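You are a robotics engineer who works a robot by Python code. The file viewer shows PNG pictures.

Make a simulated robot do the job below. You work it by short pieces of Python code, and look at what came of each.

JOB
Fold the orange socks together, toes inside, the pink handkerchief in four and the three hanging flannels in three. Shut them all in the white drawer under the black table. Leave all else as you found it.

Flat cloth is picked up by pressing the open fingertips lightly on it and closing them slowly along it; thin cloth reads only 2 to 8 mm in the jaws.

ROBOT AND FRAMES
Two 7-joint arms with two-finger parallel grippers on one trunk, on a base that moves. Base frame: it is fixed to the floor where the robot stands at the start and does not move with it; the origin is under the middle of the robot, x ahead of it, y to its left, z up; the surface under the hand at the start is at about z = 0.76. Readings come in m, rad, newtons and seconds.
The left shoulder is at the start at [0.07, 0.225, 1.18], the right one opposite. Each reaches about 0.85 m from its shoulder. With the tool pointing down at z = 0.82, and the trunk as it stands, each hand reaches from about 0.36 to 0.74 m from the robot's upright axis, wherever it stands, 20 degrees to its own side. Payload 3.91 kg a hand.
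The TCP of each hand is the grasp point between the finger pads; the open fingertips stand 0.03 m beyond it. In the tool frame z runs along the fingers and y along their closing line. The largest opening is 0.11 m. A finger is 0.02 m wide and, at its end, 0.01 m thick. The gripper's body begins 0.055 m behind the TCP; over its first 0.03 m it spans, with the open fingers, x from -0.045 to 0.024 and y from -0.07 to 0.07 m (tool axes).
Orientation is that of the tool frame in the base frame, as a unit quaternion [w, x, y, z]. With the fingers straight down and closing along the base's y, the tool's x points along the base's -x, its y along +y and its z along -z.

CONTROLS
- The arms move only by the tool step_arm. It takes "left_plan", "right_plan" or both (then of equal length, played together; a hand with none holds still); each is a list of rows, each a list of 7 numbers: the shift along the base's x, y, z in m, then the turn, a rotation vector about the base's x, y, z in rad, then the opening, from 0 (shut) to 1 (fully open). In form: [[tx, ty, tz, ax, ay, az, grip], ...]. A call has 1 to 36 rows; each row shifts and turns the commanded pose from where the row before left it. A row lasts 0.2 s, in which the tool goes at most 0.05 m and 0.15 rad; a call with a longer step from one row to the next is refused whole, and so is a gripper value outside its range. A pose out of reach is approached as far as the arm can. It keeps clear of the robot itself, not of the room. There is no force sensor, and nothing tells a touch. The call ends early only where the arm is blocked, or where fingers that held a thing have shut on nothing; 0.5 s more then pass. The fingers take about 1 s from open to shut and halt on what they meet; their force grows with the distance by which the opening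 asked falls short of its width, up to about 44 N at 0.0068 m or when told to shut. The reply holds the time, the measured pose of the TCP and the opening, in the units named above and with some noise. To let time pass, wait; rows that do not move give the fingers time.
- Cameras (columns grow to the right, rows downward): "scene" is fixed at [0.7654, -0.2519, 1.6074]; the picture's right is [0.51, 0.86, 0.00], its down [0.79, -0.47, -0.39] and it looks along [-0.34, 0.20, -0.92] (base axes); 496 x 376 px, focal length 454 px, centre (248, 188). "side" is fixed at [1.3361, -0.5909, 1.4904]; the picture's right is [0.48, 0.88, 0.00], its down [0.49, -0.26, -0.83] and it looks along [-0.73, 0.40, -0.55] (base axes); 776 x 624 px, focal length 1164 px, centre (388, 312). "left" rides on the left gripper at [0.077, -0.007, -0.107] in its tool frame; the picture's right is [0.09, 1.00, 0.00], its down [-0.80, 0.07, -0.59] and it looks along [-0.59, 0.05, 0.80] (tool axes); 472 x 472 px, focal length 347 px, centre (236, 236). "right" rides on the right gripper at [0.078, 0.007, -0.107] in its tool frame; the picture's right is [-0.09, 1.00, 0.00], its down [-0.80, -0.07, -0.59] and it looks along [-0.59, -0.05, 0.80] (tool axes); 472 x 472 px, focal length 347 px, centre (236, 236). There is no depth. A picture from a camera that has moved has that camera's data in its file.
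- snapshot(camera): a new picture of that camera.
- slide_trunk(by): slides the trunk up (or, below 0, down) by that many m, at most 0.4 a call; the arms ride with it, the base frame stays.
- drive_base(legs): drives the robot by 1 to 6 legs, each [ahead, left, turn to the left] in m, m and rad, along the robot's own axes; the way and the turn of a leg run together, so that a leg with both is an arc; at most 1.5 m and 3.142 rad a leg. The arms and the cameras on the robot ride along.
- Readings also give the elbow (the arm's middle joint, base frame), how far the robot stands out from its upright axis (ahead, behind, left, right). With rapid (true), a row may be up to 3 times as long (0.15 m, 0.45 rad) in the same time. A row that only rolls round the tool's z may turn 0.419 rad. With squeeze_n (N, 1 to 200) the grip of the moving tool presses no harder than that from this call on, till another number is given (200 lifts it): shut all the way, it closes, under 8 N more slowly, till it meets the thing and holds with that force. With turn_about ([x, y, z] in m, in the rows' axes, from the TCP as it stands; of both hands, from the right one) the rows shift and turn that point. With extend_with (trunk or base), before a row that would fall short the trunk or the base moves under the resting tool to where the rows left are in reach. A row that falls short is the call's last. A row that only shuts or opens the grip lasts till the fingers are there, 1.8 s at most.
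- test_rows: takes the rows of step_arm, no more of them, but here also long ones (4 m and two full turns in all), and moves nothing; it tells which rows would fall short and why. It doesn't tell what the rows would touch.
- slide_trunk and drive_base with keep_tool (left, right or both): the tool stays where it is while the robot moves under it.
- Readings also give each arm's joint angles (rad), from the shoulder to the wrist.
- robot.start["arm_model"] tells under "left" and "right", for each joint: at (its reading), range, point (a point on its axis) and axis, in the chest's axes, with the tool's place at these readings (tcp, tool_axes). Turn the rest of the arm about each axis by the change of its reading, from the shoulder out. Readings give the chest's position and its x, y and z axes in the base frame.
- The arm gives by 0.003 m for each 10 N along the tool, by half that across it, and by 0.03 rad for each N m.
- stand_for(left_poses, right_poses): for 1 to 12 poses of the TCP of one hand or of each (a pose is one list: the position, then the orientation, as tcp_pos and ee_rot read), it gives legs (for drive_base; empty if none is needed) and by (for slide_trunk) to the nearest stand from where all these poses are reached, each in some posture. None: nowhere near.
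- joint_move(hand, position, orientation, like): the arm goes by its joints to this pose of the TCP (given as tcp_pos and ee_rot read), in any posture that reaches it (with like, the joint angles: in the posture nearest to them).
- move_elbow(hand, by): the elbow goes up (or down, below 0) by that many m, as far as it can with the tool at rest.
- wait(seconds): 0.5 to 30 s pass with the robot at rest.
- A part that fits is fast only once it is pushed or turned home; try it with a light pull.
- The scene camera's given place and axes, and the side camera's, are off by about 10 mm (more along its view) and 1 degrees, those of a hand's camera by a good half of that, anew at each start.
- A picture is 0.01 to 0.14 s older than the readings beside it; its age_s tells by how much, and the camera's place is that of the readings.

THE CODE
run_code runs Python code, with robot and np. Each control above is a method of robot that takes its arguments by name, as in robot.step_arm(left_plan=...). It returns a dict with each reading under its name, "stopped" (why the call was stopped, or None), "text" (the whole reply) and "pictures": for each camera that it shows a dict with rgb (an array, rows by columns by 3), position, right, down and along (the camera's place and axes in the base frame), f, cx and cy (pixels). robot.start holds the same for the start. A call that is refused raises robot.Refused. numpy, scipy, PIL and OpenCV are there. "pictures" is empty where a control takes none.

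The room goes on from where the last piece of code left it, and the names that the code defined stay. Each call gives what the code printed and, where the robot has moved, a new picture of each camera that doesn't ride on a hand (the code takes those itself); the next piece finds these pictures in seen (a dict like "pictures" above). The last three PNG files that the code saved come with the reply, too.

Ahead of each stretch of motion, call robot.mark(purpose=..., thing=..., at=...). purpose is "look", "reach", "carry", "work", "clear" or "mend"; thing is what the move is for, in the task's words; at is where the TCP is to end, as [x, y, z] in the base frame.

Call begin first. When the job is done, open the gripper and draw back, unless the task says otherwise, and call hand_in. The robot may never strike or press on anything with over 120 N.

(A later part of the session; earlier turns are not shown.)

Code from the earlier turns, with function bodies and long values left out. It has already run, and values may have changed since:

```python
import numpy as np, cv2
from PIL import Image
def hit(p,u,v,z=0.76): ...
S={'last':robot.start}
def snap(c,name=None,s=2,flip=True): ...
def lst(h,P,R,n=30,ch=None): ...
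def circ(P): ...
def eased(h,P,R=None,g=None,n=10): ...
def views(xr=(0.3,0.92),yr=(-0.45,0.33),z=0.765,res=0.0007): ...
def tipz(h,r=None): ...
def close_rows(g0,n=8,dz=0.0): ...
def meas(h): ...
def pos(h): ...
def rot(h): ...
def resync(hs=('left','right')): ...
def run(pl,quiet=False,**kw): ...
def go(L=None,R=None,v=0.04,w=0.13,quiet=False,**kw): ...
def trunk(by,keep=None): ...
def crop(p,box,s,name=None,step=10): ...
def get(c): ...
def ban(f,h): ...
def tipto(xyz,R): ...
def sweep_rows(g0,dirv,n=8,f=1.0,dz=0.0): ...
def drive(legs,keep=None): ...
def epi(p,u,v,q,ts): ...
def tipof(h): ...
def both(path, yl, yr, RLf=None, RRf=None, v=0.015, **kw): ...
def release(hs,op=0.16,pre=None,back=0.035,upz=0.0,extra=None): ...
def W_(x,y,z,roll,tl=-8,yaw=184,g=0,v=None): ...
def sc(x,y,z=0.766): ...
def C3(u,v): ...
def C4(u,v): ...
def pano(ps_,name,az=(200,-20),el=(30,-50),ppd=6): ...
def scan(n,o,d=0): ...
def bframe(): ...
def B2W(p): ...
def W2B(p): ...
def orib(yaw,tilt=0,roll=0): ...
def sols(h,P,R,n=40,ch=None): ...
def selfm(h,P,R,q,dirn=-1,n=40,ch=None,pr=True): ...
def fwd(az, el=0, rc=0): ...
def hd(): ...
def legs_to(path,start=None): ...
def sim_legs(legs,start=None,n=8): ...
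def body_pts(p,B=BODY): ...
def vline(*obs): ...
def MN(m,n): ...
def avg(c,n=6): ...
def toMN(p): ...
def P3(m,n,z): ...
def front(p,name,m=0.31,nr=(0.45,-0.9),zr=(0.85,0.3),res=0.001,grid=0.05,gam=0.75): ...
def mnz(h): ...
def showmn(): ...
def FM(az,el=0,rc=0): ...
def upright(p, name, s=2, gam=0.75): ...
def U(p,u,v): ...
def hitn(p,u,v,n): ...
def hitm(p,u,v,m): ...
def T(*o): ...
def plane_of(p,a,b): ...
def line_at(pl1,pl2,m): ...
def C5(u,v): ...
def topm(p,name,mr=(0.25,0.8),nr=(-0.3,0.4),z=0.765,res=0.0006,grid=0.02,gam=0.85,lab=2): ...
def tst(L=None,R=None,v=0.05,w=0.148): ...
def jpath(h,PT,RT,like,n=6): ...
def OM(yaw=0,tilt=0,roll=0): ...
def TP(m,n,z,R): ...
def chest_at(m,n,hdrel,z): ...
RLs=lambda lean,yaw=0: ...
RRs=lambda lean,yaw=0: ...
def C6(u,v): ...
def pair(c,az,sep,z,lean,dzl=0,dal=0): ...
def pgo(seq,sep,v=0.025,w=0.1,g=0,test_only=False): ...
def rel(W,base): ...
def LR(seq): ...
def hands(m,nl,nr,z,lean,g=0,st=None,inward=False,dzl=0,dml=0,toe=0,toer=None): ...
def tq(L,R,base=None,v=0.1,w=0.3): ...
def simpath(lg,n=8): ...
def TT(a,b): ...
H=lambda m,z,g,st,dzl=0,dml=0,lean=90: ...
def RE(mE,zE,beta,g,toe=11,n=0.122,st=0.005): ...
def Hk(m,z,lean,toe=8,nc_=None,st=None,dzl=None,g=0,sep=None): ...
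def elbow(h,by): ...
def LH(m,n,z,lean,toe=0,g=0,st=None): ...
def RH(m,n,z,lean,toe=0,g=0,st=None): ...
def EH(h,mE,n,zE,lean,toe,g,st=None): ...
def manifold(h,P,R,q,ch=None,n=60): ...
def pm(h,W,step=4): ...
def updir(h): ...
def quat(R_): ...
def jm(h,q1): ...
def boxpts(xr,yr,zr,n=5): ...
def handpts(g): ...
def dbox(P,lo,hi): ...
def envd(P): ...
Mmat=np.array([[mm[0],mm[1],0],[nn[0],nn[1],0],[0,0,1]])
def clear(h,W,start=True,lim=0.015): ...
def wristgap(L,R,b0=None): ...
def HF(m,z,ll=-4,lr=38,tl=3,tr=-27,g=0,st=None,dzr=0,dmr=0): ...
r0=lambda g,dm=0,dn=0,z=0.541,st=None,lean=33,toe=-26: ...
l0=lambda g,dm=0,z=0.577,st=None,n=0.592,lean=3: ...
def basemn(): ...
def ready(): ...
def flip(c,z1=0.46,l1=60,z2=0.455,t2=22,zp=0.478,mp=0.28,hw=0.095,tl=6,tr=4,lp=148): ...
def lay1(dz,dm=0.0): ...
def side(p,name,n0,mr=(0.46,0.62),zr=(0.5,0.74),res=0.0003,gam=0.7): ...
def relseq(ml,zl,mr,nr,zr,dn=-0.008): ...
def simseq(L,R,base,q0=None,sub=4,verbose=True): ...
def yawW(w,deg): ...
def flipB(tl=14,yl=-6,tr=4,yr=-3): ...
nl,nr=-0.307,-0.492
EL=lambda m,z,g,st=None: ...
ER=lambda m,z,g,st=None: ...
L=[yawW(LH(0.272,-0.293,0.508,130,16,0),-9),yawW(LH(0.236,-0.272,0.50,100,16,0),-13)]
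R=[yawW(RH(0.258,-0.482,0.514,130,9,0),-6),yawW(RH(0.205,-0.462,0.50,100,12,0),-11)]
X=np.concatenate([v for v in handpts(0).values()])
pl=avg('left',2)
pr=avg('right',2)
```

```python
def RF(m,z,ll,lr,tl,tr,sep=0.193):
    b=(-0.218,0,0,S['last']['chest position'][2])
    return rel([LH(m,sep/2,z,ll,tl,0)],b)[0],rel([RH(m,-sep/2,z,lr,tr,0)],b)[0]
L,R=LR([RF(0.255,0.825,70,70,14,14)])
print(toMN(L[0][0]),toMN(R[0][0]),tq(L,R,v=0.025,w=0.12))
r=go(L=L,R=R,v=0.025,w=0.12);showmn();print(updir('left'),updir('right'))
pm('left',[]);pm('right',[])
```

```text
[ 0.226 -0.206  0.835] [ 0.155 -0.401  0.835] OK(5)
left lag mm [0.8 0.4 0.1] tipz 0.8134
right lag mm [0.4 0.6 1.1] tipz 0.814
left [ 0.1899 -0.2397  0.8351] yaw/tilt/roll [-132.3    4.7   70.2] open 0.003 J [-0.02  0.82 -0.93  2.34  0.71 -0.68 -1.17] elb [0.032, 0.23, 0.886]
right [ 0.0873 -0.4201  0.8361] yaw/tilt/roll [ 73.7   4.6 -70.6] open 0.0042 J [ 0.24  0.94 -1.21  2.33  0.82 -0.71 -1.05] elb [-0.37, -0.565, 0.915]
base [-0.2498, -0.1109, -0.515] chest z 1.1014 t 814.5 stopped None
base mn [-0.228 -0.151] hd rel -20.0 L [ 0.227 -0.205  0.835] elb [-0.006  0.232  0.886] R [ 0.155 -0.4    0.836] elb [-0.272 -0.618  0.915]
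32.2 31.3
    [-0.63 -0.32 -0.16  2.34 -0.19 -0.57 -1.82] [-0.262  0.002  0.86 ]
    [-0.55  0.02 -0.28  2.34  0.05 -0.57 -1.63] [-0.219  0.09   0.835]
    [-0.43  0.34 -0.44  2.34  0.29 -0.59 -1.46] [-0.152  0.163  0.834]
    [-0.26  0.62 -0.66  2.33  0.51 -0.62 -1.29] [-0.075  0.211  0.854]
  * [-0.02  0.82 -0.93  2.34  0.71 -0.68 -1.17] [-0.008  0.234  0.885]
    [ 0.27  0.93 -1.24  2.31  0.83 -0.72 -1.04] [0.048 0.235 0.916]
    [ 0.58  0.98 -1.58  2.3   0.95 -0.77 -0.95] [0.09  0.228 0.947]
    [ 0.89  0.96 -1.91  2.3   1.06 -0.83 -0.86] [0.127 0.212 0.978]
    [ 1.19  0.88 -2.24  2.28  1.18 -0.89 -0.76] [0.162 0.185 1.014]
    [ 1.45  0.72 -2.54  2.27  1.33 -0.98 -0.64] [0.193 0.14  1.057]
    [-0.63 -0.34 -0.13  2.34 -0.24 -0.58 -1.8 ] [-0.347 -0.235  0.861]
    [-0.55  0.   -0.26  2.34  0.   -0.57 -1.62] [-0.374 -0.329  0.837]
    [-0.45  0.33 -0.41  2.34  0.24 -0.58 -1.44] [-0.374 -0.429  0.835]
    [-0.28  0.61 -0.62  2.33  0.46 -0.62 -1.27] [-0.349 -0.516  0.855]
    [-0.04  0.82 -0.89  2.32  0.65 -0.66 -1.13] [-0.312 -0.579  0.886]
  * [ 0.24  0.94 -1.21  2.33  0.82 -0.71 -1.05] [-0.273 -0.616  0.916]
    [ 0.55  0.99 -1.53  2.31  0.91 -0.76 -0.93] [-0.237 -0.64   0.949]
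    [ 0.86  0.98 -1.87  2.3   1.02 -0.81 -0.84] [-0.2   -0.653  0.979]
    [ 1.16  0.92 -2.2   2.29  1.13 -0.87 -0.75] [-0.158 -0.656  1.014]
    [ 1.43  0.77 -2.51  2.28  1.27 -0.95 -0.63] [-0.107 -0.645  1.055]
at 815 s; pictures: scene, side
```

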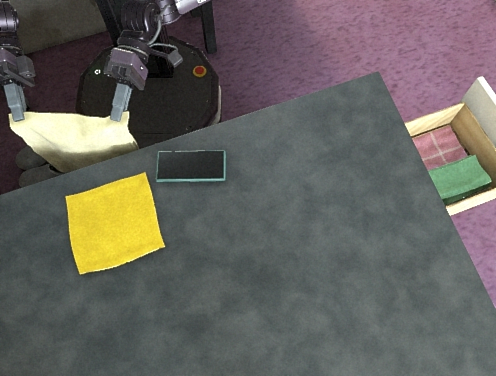

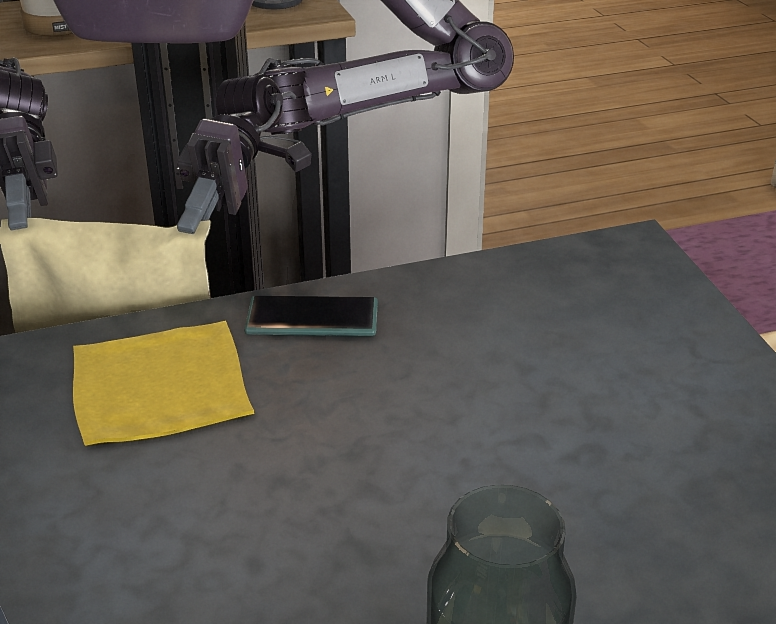

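```python
for h in ('left','right'): elbow(h,float(1.02-S['last'][h+'_elbow'][2]))
L,R=LR([RF(0.245,0.85,30,30,9,9),RF(0.238,0.93,5,8,3,0)])
print(tq(L,R,v=0.025,w=0.12),wristgap(L,R))
```

```text
left None [ 1.21  0.87 -2.27  2.3   1.23 -0.9  -0.78] [0.165 0.181 1.017] tcp err [ 1.2  0.2 -0.2]
right None [ 1.23  0.88 -2.28  2.3   1.19 -0.89 -0.76] [-0.144 -0.657  1.02 ] tcp err [1.  0.4 1.6]
OK(10) [0.224, 0.198]
at 821 s; pictures: scene, side
```

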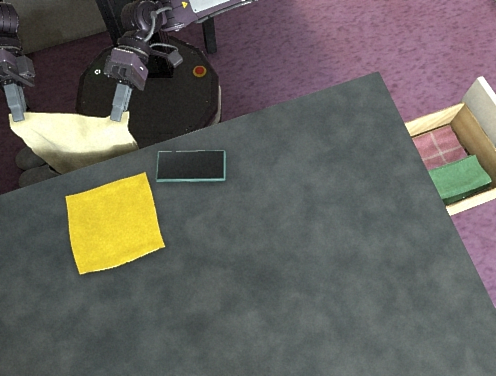

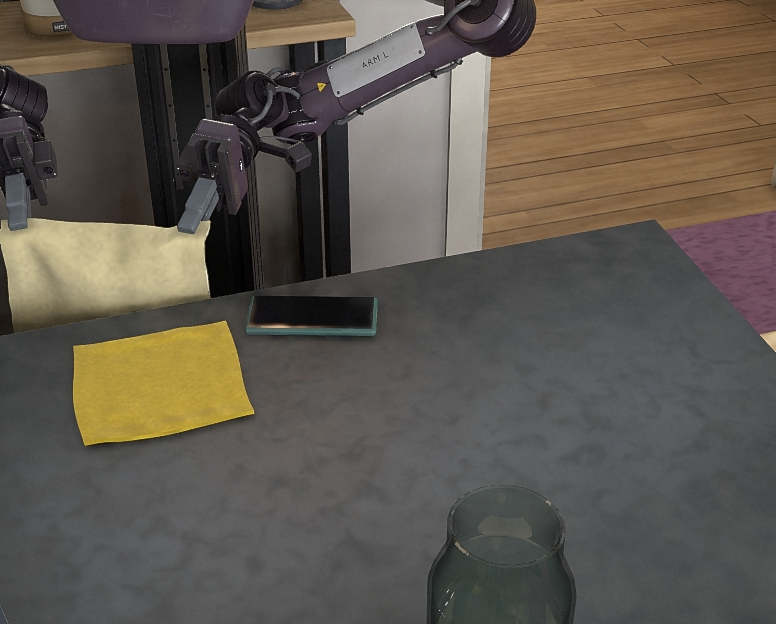

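```python
r=go(L=L,R=R,v=0.025,w=0.12);showmn()
lg=legs_to([(*MN(-0.218,0.05),-9.5),(*MN(-0.213,0.499),-9.5)])
r=drive(lg);showmn()
pl=avg('left',2);pr=avg('right',2);upright(pl,'a.png');upright(pr,'b.png')
```

```text
left lag mm [ 0.7  1.2 -0.2] tipz 0.9283
right lag mm [-0.3  0.5  0.5] tipz 0.9288
left [ 0.1938 -0.2478  0.9596] yaw/tilt/roll [-119.6    2.8    4.8] open 0.003 J [ 2.05  0.58 -1.74  1.9  -1.46  0.34  1.32] elb [0.198, 0.065, 1.22]
right [ 0.0956 -0.417   0.9602] yaw/tilt/roll [60.4  0.2 -7.9] open 0.0042 J [ 2.08  0.55 -1.76  1.93 -1.46  0.3   1.37] elb [-0.167, -0.576, 1.229]
base [-0.2498, -0.1109, -0.515] chest z 1.1019 t 824.5 stopped None
base mn [-0.228 -0.151] hd rel -20.0 L [ 0.232 -0.212  0.96 ] elb [0.185 0.097 1.22 ] R [ 0.163 -0.396  0.96 ] elb [-0.07  -0.596  1.229]
left [0.3366 0.5476 0.9596] yaw/tilt/roll [-99.5   3.    4.6] open 0.003 J [ 2.05  0.58 -1.74  1.9  -1.46  0.34  1.32] elb [0.233, 0.84, 1.22]
right [0.3027 0.3554 0.9602] yaw/tilt/roll [80.6 -0.1 -7.7] open 0.0042 J [ 2.08  0.55 -1.76  1.93 -1.46  0.3   1.37] elb [0.111, 0.114, 1.229]
base [-0.1282, 0.5275, -0.166] chest z 1.1019 t 828.7 stopped None
stands out [0.51, 0.26, 0.44, 0.43]
base mn [-0.214  0.499] hd rel -0.0 L [0.242 0.596 0.96 ] elb [0.091 0.867 1.22 ] R [0.24 0.4  0.96] elb [0.091 0.131 1.229]
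at 830 s; pictures: scene, side, a.png, b.png
```

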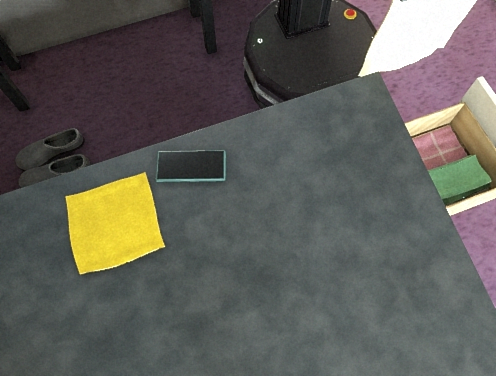

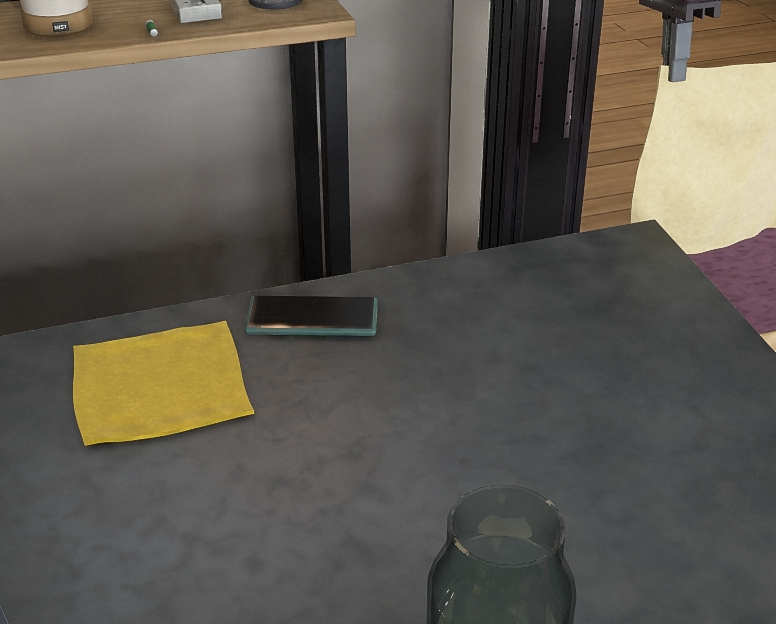

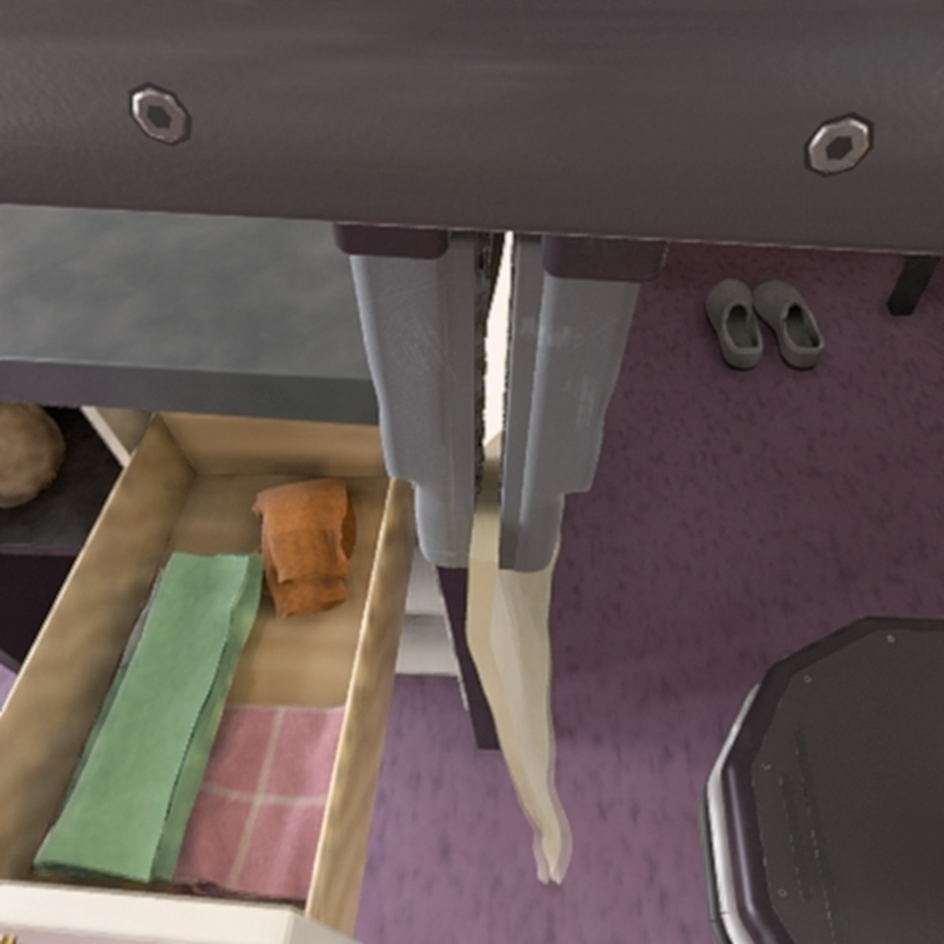

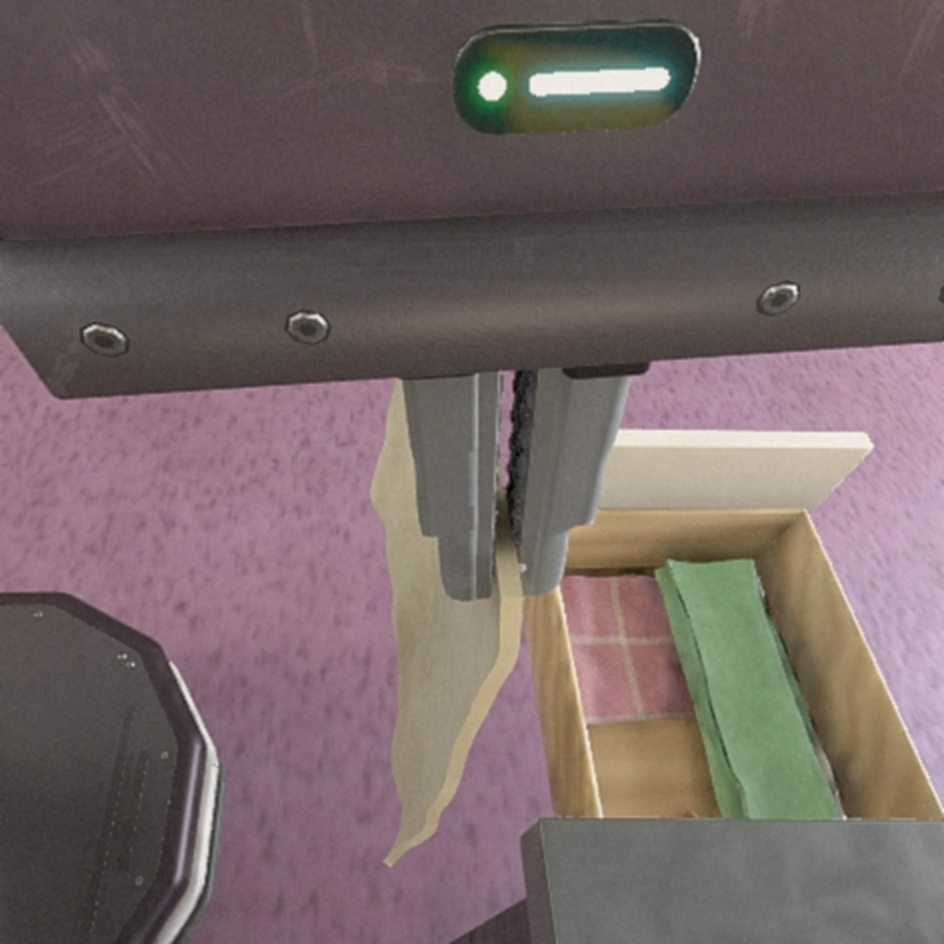

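```python
print('free +n',T(U(pl,152,878),U(pr,667,561)));print('fold2 +n',T(U(pl,42,860),U(pr,752,560)));print('fold1 +n',T(U(pl,170,879),U(pr,655,570)))
ps=snap('scene');pd=snap('side')
print('lower right corner', toMN(hitn(*U(pr,389,862),0.378)), 'lower left',toMN(hitn(*U(pl,550,882),0.618)))
r=drive(legs_to([(*MN(-0.005,0.499),-9.5)]));showmn()
```

```text
free +n (array([0.489, 0.612, 0.543]), [[-0.4, -0.1], [-0.3, 0.1]])
fold2 +n (array([0.568, 0.608, 0.549]), [[0.6, 0.1], [0.4, -0.1]])
fold1 +n (array([0.483, 0.61 , 0.53 ]), [[-0.9, -0.2], [-0.6, 0.1]])
lower right corner [0.23  0.378 0.625] lower left [0.231 0.618 0.706]
left [0.5429 0.5111 0.9596] yaw/tilt/roll [-99.5   2.8   4.7] open 0.003 J [ 2.05  0.58 -1.74  1.9  -1.46  0.34  1.32] elb [0.44, 0.806, 1.22]
right [0.509  0.319  0.9599] yaw/tilt/roll [80.6 -0.  -7.8] open 0.0042 J [ 2.08  0.55 -1.76  1.93 -1.46  0.3   1.37] elb [0.318, 0.08, 1.23]
base [0.0809, 0.4898, -0.166] chest z 1.1019 t 832.4 stopped None
stands out [0.51, 0.26, 0.44, 0.43]
base mn [-0.001  0.496] hd rel -0.0 L [0.451 0.594 0.96 ] elb [0.301 0.868 1.22 ] R [0.449 0.399 0.96 ] elb [0.3   0.131 1.23 ]
at 833 s; pictures: scene, side
```

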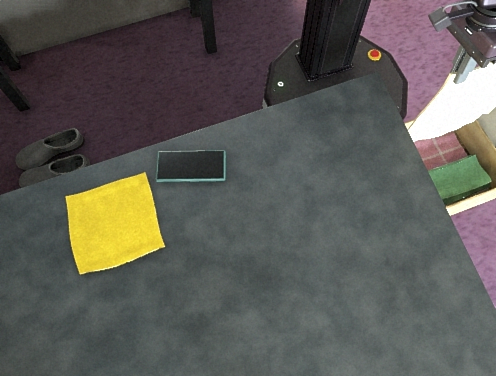

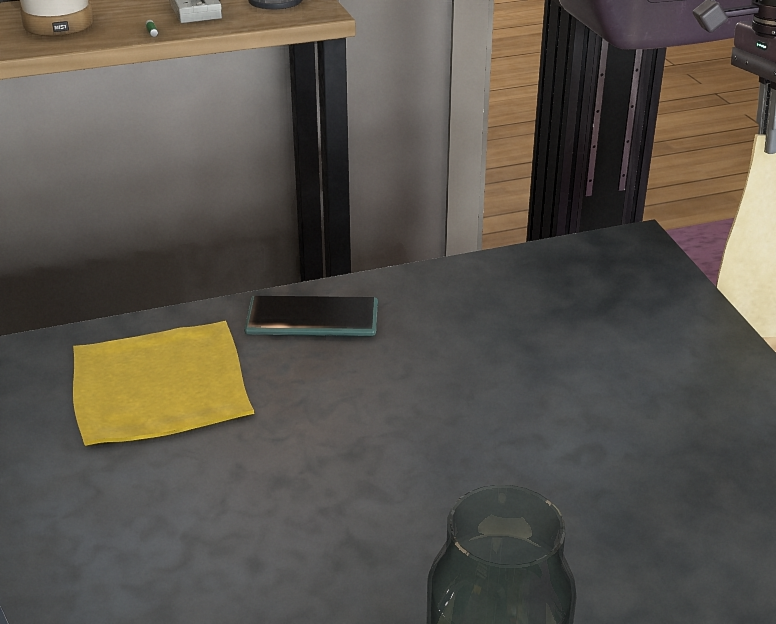

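```python
pl=snap('left');pr=snap('right');upright(pl,'a.png');upright(pr,'b.png')
```

```text
at 835 s; pictures: a.png, b.png
```

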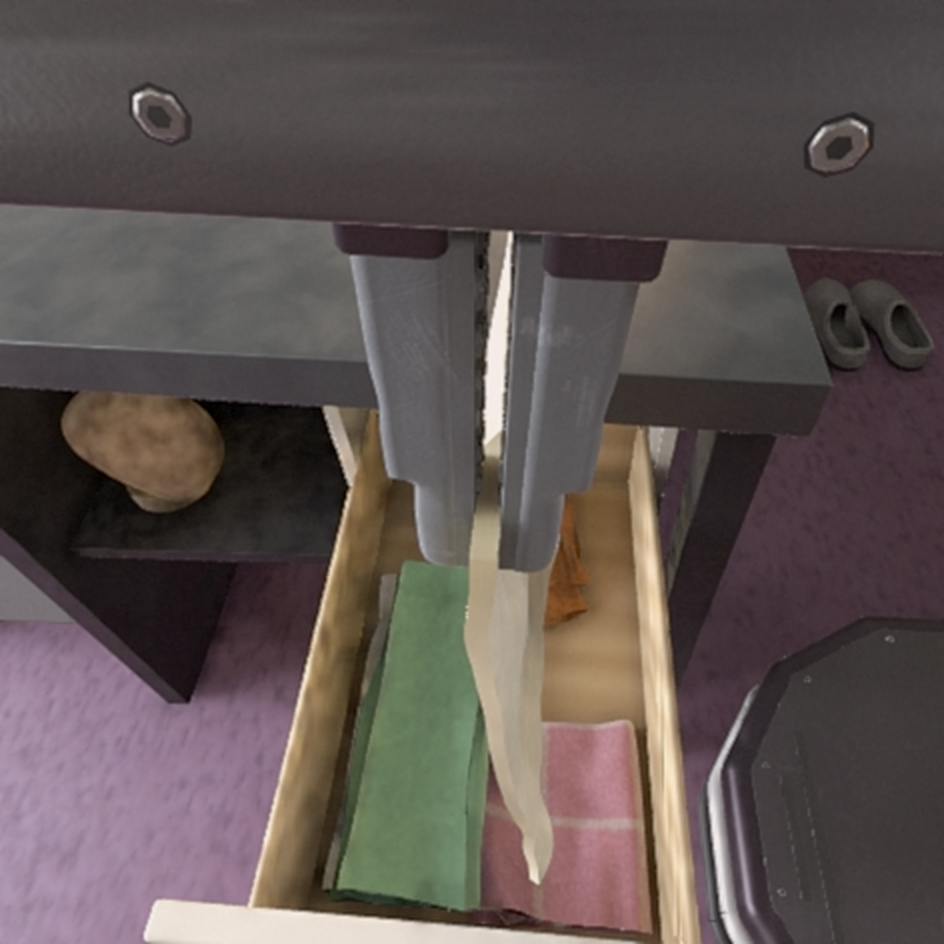

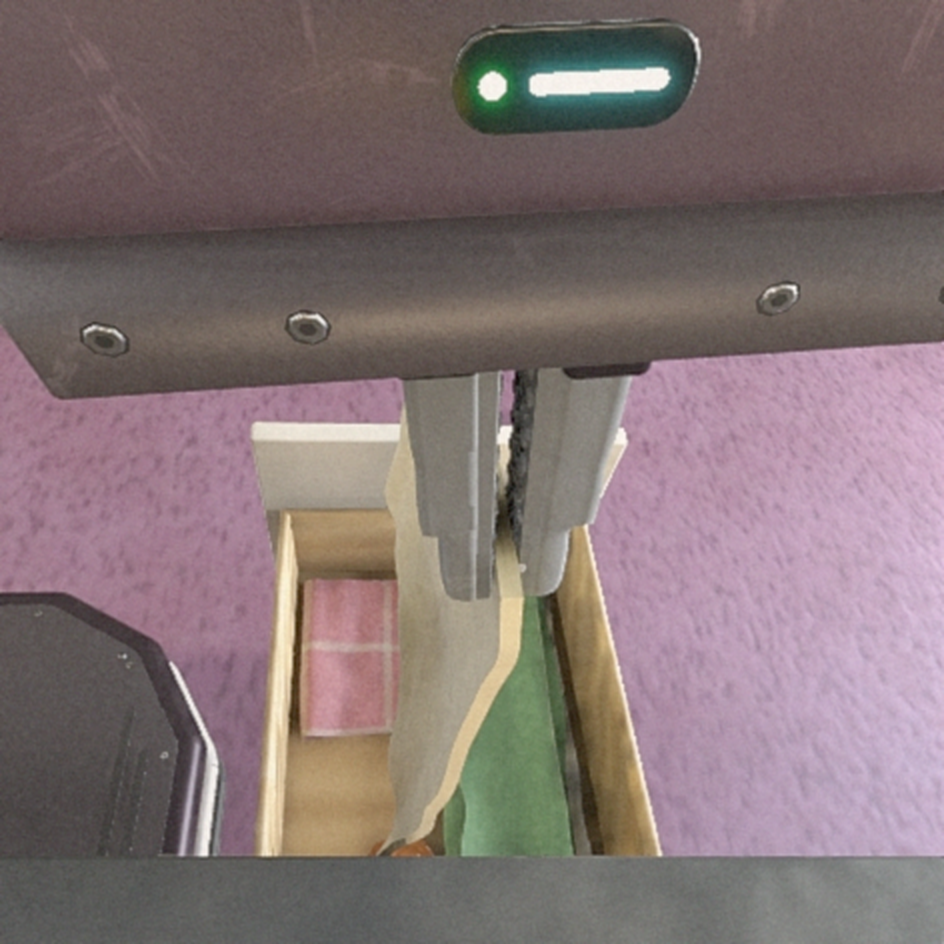

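```python
NL,NR=0.597,0.404
L,R=LR([HF(0.578,0.92,0,18,2,-12)])
print(tq(L,R,v=0.02,w=0.1),wristgap(L,R))
r=go(L=L,R=R,v=0.02,w=0.1)
trunk(-0.09);showmn()
pl=snap('left');pr=snap('right');upright(pl,'a.png');upright(pr,'b.png');ps=snap('scene');side(ps,'c.png',0.615)
```

```text
OK(7) [0.129]
left lag mm [ 0.6 -0.7 -0.1] tipz 0.9195
right lag mm [ 0.6 -0.3 -0.7] tipz 0.9136
left [0.6694 0.4937 0.9499] yaw/tilt/roll [-99.5   2.    0.2] open 0.003 J [ 2.12  0.22 -2.16  1.25 -1.28  0.66  0.97] elb [0.448, 0.706, 1.247]
right [0.6294 0.3104 0.9472] yaw/tilt/roll [ 76.6 -11.1 -18.4] open 0.0042 J [ 2.2   0.15 -2.15  1.51 -1.26  0.29  1.29] elb [0.35, 0.186, 1.269]
base [0.081, 0.4897, -0.166] chest z 1.1019 t 837.2 stopped None
left [0.6684 0.4944 0.8607] yaw/tilt/roll [-99.7   2.    0.3] open 0.003 J [ 2.13  0.22 -2.17  1.25 -1.26  0.67  0.98] elb [0.447, 0.706, 1.159]
right [0.6289 0.3106 0.8583] yaw/tilt/roll [ 76.6 -11.1 -18.4] open 0.0042 J [ 2.21  0.15 -2.16  1.51 -1.26  0.3   1.3 ] elb [0.349, 0.187, 1.181]
base [0.081, 0.4897, -0.166] chest z 1.0119 t 839.1 stopped None
base mn [-0.001  0.496] hd rel -0.0 L [0.578 0.598 0.861] elb [0.324 0.77  1.159] R [0.569 0.41  0.858] elb [0.313 0.242 1.181]
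at 840 s; pictures: scene, side, a.png, b.png, c.png
```

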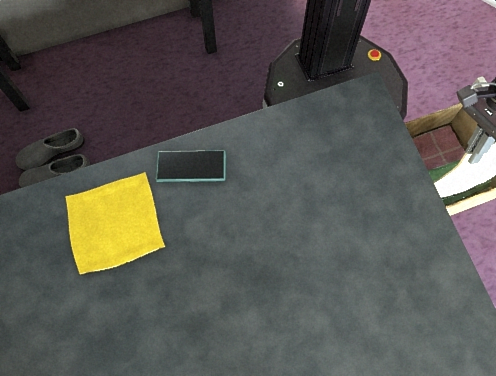

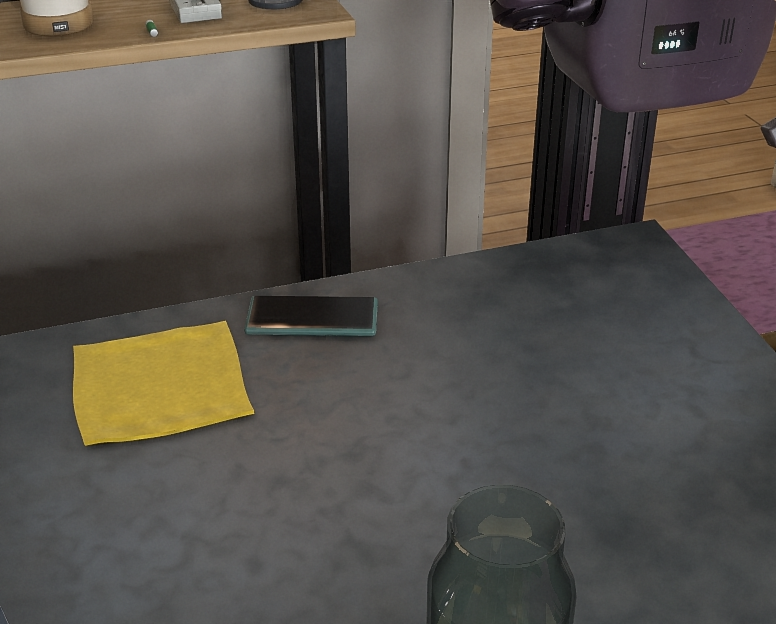

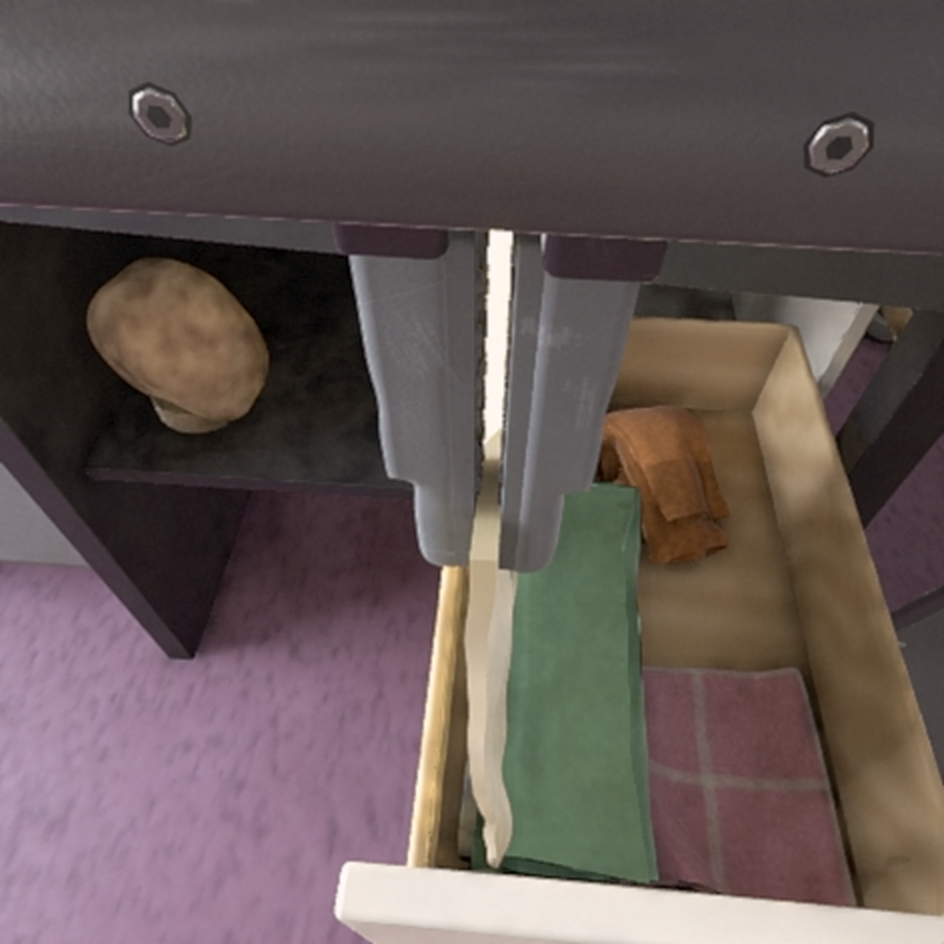

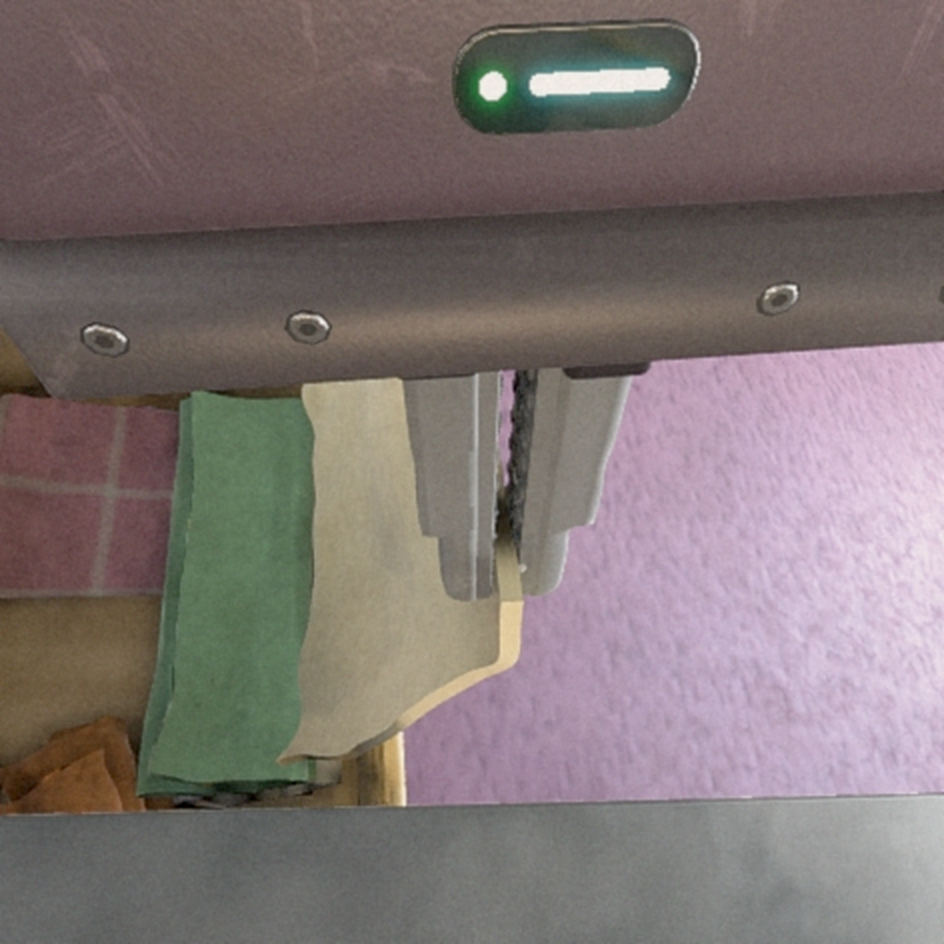

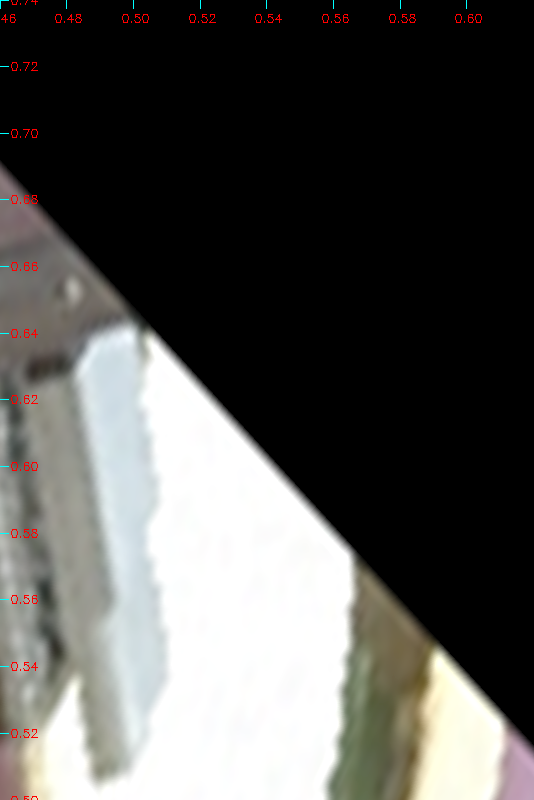

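```python
print('lower left corner',T(U(pl,494,867),U(pr,302,385)))
for z in (0.555,0.565,0.575):
    print(z,[tuple(float(x) for x in toMN(hit(*U(pr,*a),z))[:2]) for a in [(302,385),(313,430),(312,520),(312,590),(302,650),(300,720),(280,760)]])
print('green far edge',[tuple(float(x) for x in toMN(hit(*U(pr,*a),0.546))[:2]) for a in [(300,400),(308,780),(193,393),(160,776)]])
pl=snap('left');pr2=snap('right');upright(pr2,'b.png')
```

```text
lower left corner (array([0.567, 0.617, 0.554]), [[-3.9, -1.1], [-2.9, -0.6]])
0.555 [(0.563, 0.617), (0.571, 0.582), (0.57, 0.518), (0.571, 0.473), (0.565, 0.437), (0.564, 0.399), (0.554, 0.379)]
0.565 [(0.562, 0.61), (0.57, 0.577), (0.569, 0.514), (0.569, 0.47), (0.564, 0.435), (0.563, 0.398), (0.553, 0.378)]
0.575 [(0.561, 0.604), (0.568, 0.571), (0.568, 0.51), (0.568, 0.467), (0.563, 0.433), (0.562, 0.397), (0.552, 0.378)]
green far edge [(0.563, 0.61), (0.57, 0.368), (0.494, 0.608), (0.494, 0.376)]
at 840 s; pictures: b.png
```

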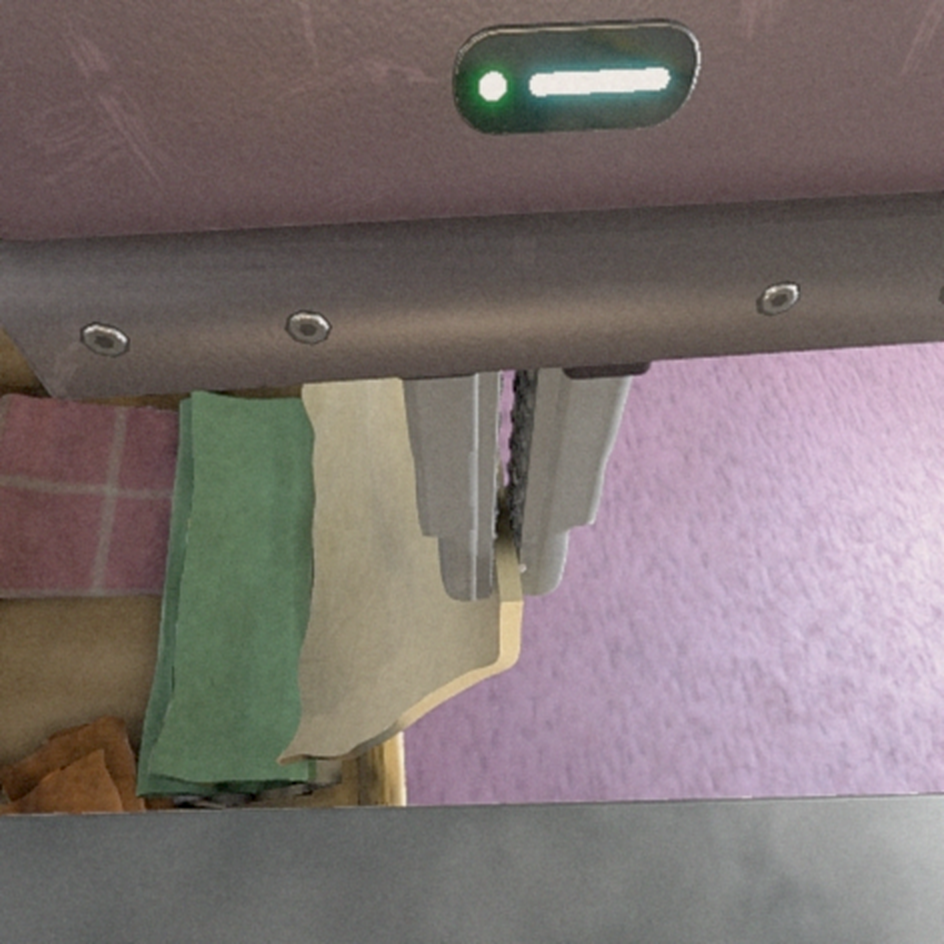

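```python
L,R=LR([HF(0.593,0.827,0,22,2,-12,st=0.007),HF(0.592,0.816,0,24,2,-13,st=0.005),HF(0.572,0.810,-1,26,2,-15,st=0.008),HF(0.546,0.796,-2,29,2,-17,st=0.01)])
print(tq(L,R,v=0.02,w=0.1),wristgap(L,R));clear('left',L);clear('right',R,lim=0.03)
robot.mark(purpose='work',thing='beige flannel',at=[float(x) for x in P3(0.487,0.597,0.77)])
r=go(L=L,R=R,v=0.02,w=0.1);showmn()
pl=snap('left');pr=snap('right');upright(pl,'a.png');upright(pr,'b.png');ps=snap('scene');side(ps,'c.png',0.615)
```

```text
OK(13) [0.135, 0.138, 0.142, 0.151]
left {}
right {}
left lag mm [ 1.   0.6 -0.7] tipz 0.7946
right lag mm [0.1 0.6 0.5] tipz 0.7881
left [0.6393 0.5002 0.8253] yaw/tilt/roll [-99.3   2.1  -1.9] open 0.003 J [ 2.08  0.3  -2.13  1.4  -1.25  0.58  1.06] elb [0.453, 0.728, 1.144]
right [0.593  0.3199 0.8216] yaw/tilt/roll [ 72.3 -15.  -30.1] open 0.0042 J [ 2.18  0.12 -2.15  1.76 -1.29  0.01  1.6 ] elb [0.355, 0.196, 1.176]
base [0.081, 0.4897, -0.166] chest z 1.0119 t 843.5 stopped None
base mn [-0.001  0.496] hd rel -0.0 L [0.548 0.599 0.825] elb [0.327 0.793 1.144] R [0.532 0.413 0.822] elb [0.318 0.252 1.176]
at 844 s; pictures: scene, side, a.png, b.png, c.png
```

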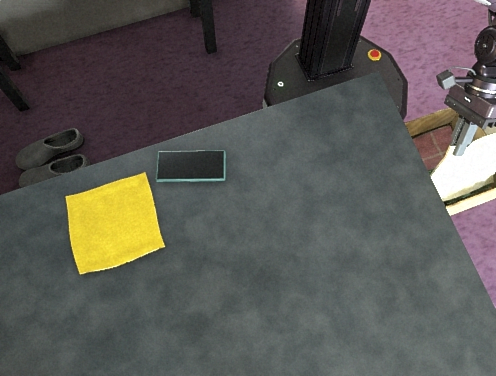

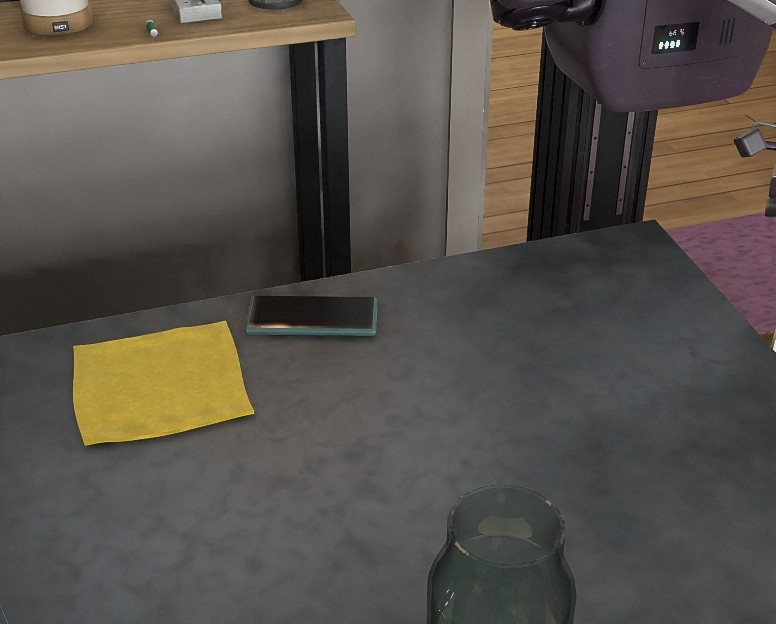

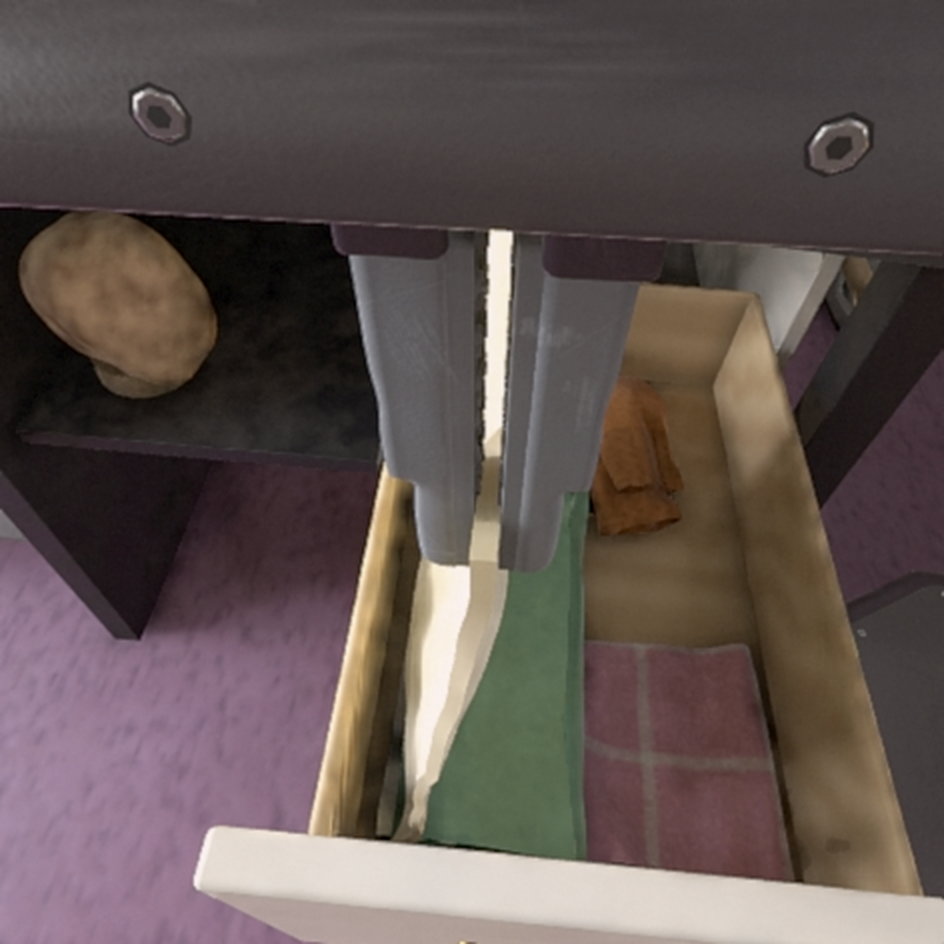

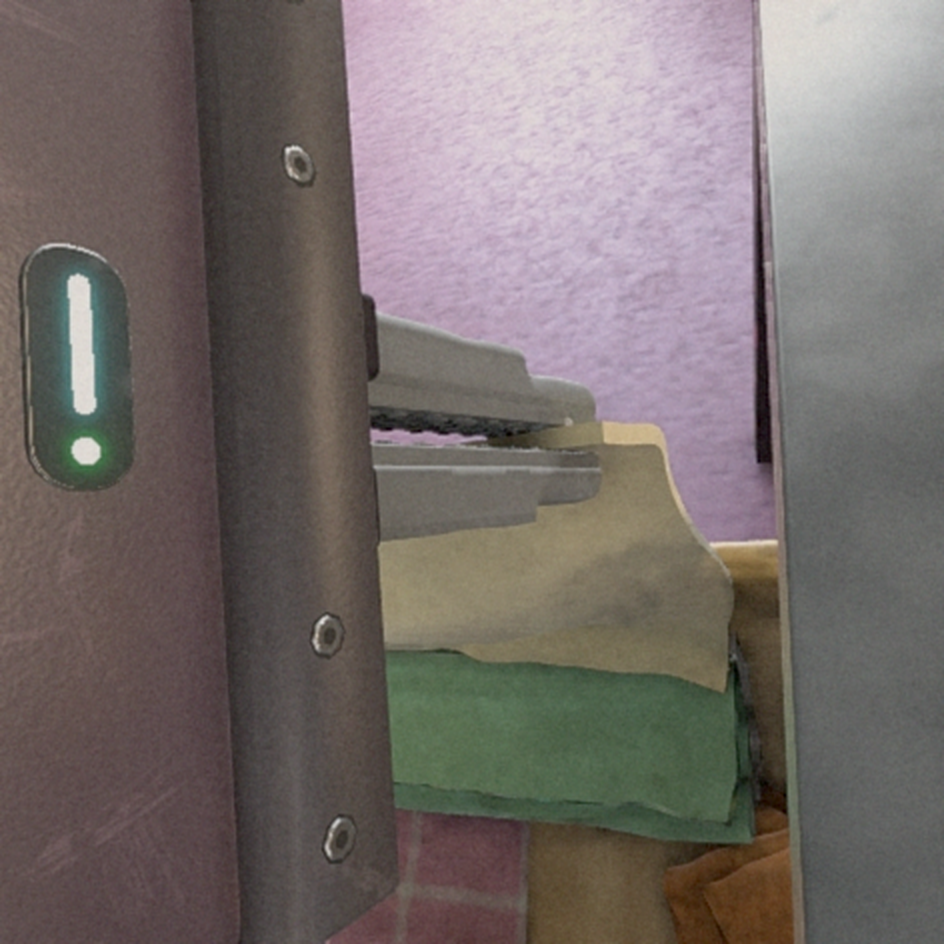

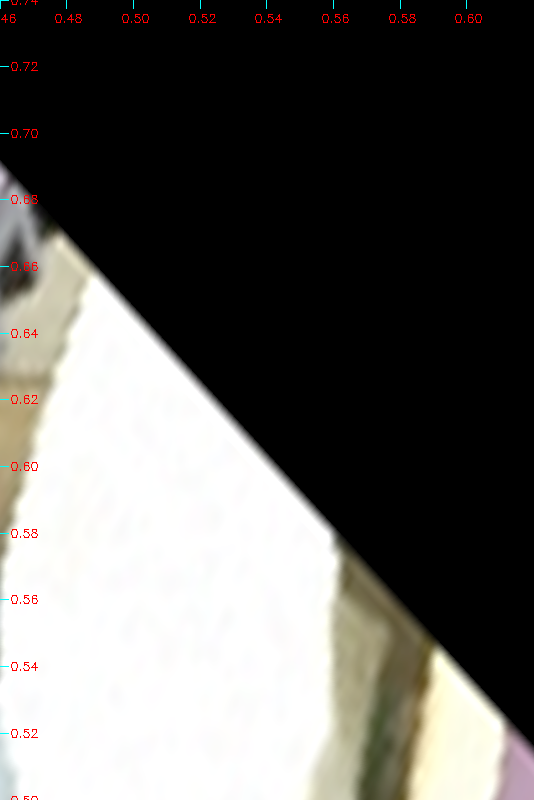

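```python
print([tuple(float(x) for x in toMN(hit(*U(pr,*a),0.55))[:2]) for a in [(725,690),(680,680),(620,672),(560,665),(500,660),(450,650),(390,648)]])
print('side edge',[tuple(float(x) for x in toMN(hitn(*U(pr,*a),0.376))) for a in [(725,690),(728,640),(732,590),(715,555),(690,525),(672,480),(662,440)]])
print('left edge',[tuple(float(x) for x in toMN(hitn(*U(pl,*a),0.618))) for a in [(402,838),(417,825),(425,785),(448,730),(475,670),(490,610),(485,565)]])
pr=avg('right',3);upright(pr,'b.png',s=4,gam=0.9)
im=Image.open('b.png').crop((740,900,1640,1750));im.save('b.png')
pl=avg('left',3);upright(pl,'a.png',s=4,gam=1.3)
im=Image.open('a.png').crop((600,900,1400,1750));im.save('a.png')
```

```text
[(0.552, 0.374), (0.557, 0.396), (0.561, 0.426), (0.564, 0.459), (0.567, 0.494), (0.572, 0.526), (0.573, 0.565)]
side edge [(0.62, 0.376, 0.276), (-0.716, 0.376, 4.675), (0.302, 0.376, 1.335), (0.8, 0.376, 0.158), (0.524, 0.376, 0.798), (0.507, 0.376, 0.846), (0.504, 0.376, 0.86)]
left edge [(0.573, 0.618, 0.579), (0.565, 0.618, 0.609), (0.561, 0.618, 0.673), (0.554, 0.618, 0.731), (0.548, 0.618, 0.772), (0.546, 0.618, 0.799), (0.548, 0.618, 0.815)]
at 844 s; pictures: b.png, a.png
```

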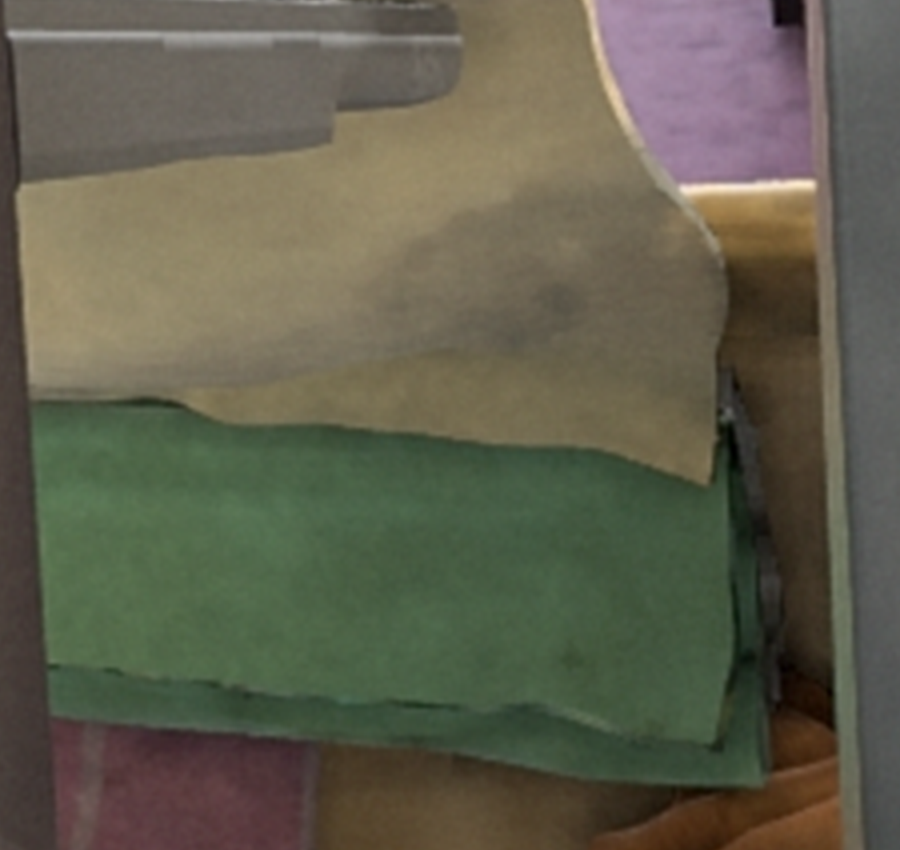

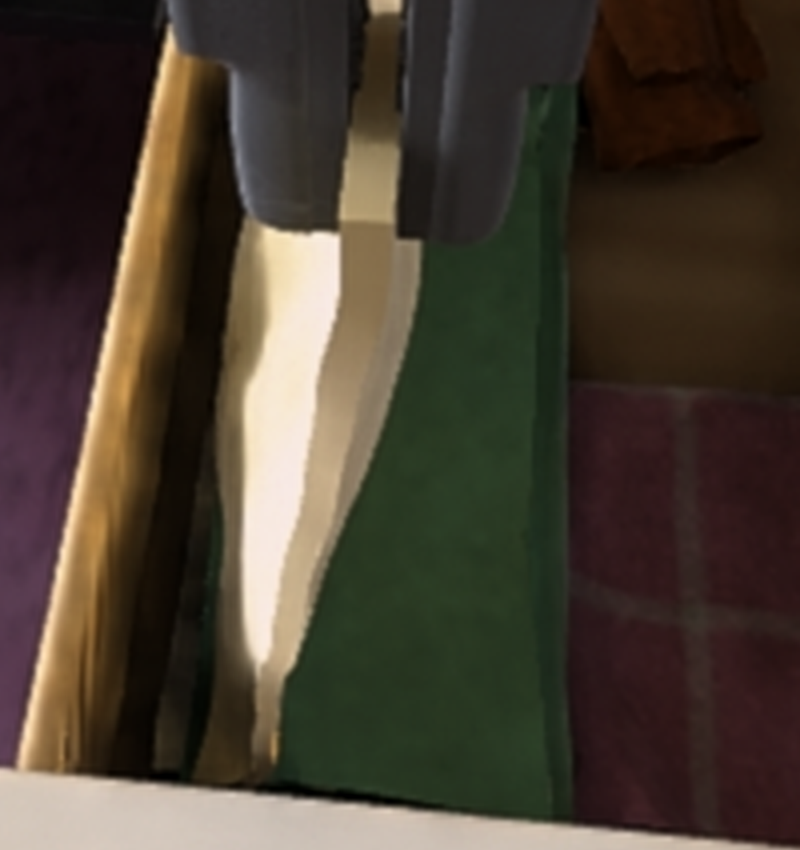

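```python
L,R=LR([HF(0.565,0.828,0,24,2,-13,st=0.012,dmr=0.004),HF(0.592,0.833,0,20,2,-12,st=0.008,dmr=0.014)])
print(tq(L,R,v=0.02,w=0.1),wristgap(L,R))
robot.mark(purpose='mend',thing='beige flannel',at=[float(x) for x in L[-1][0]])
r=go(L=L,R=R,v=0.02,w=0.1);showmn()
pl=snap('left');pr=snap('right');upright(pl,'a.png');upright(pr,'b.png')
```

```text
OK(9) [0.14, 0.122]
left lag mm [ 1.1  0.5 -0.9] tipz 0.8317
right lag mm [-0.2  0.7 -0.2] tipz 0.8267
left [0.6837 0.4926 0.8621] yaw/tilt/roll [-99.7   2.3  -0.1] open 0.003 J [ 2.1   0.18 -2.18  1.14 -1.3   0.7   0.91] elb [0.451, 0.692, 1.152]
right [0.6553 0.3069 0.8604] yaw/tilt/roll [ 76.2 -11.6 -20.4] open 0.0042 J [ 2.17  0.11 -2.17  1.4  -1.25  0.27  1.24] elb [0.357, 0.197, 1.173]
base [0.081, 0.4897, -0.166] chest z 1.0126 t 846.3 stopped None
base mn [-0.001  0.496] hd rel -0.0 L [0.593 0.599 0.862] elb [0.331 0.757 1.152] R [0.596 0.411 0.86 ] elb [0.32  0.253 1.173]
at 847 s; pictures: scene, side, a.png, b.png
```

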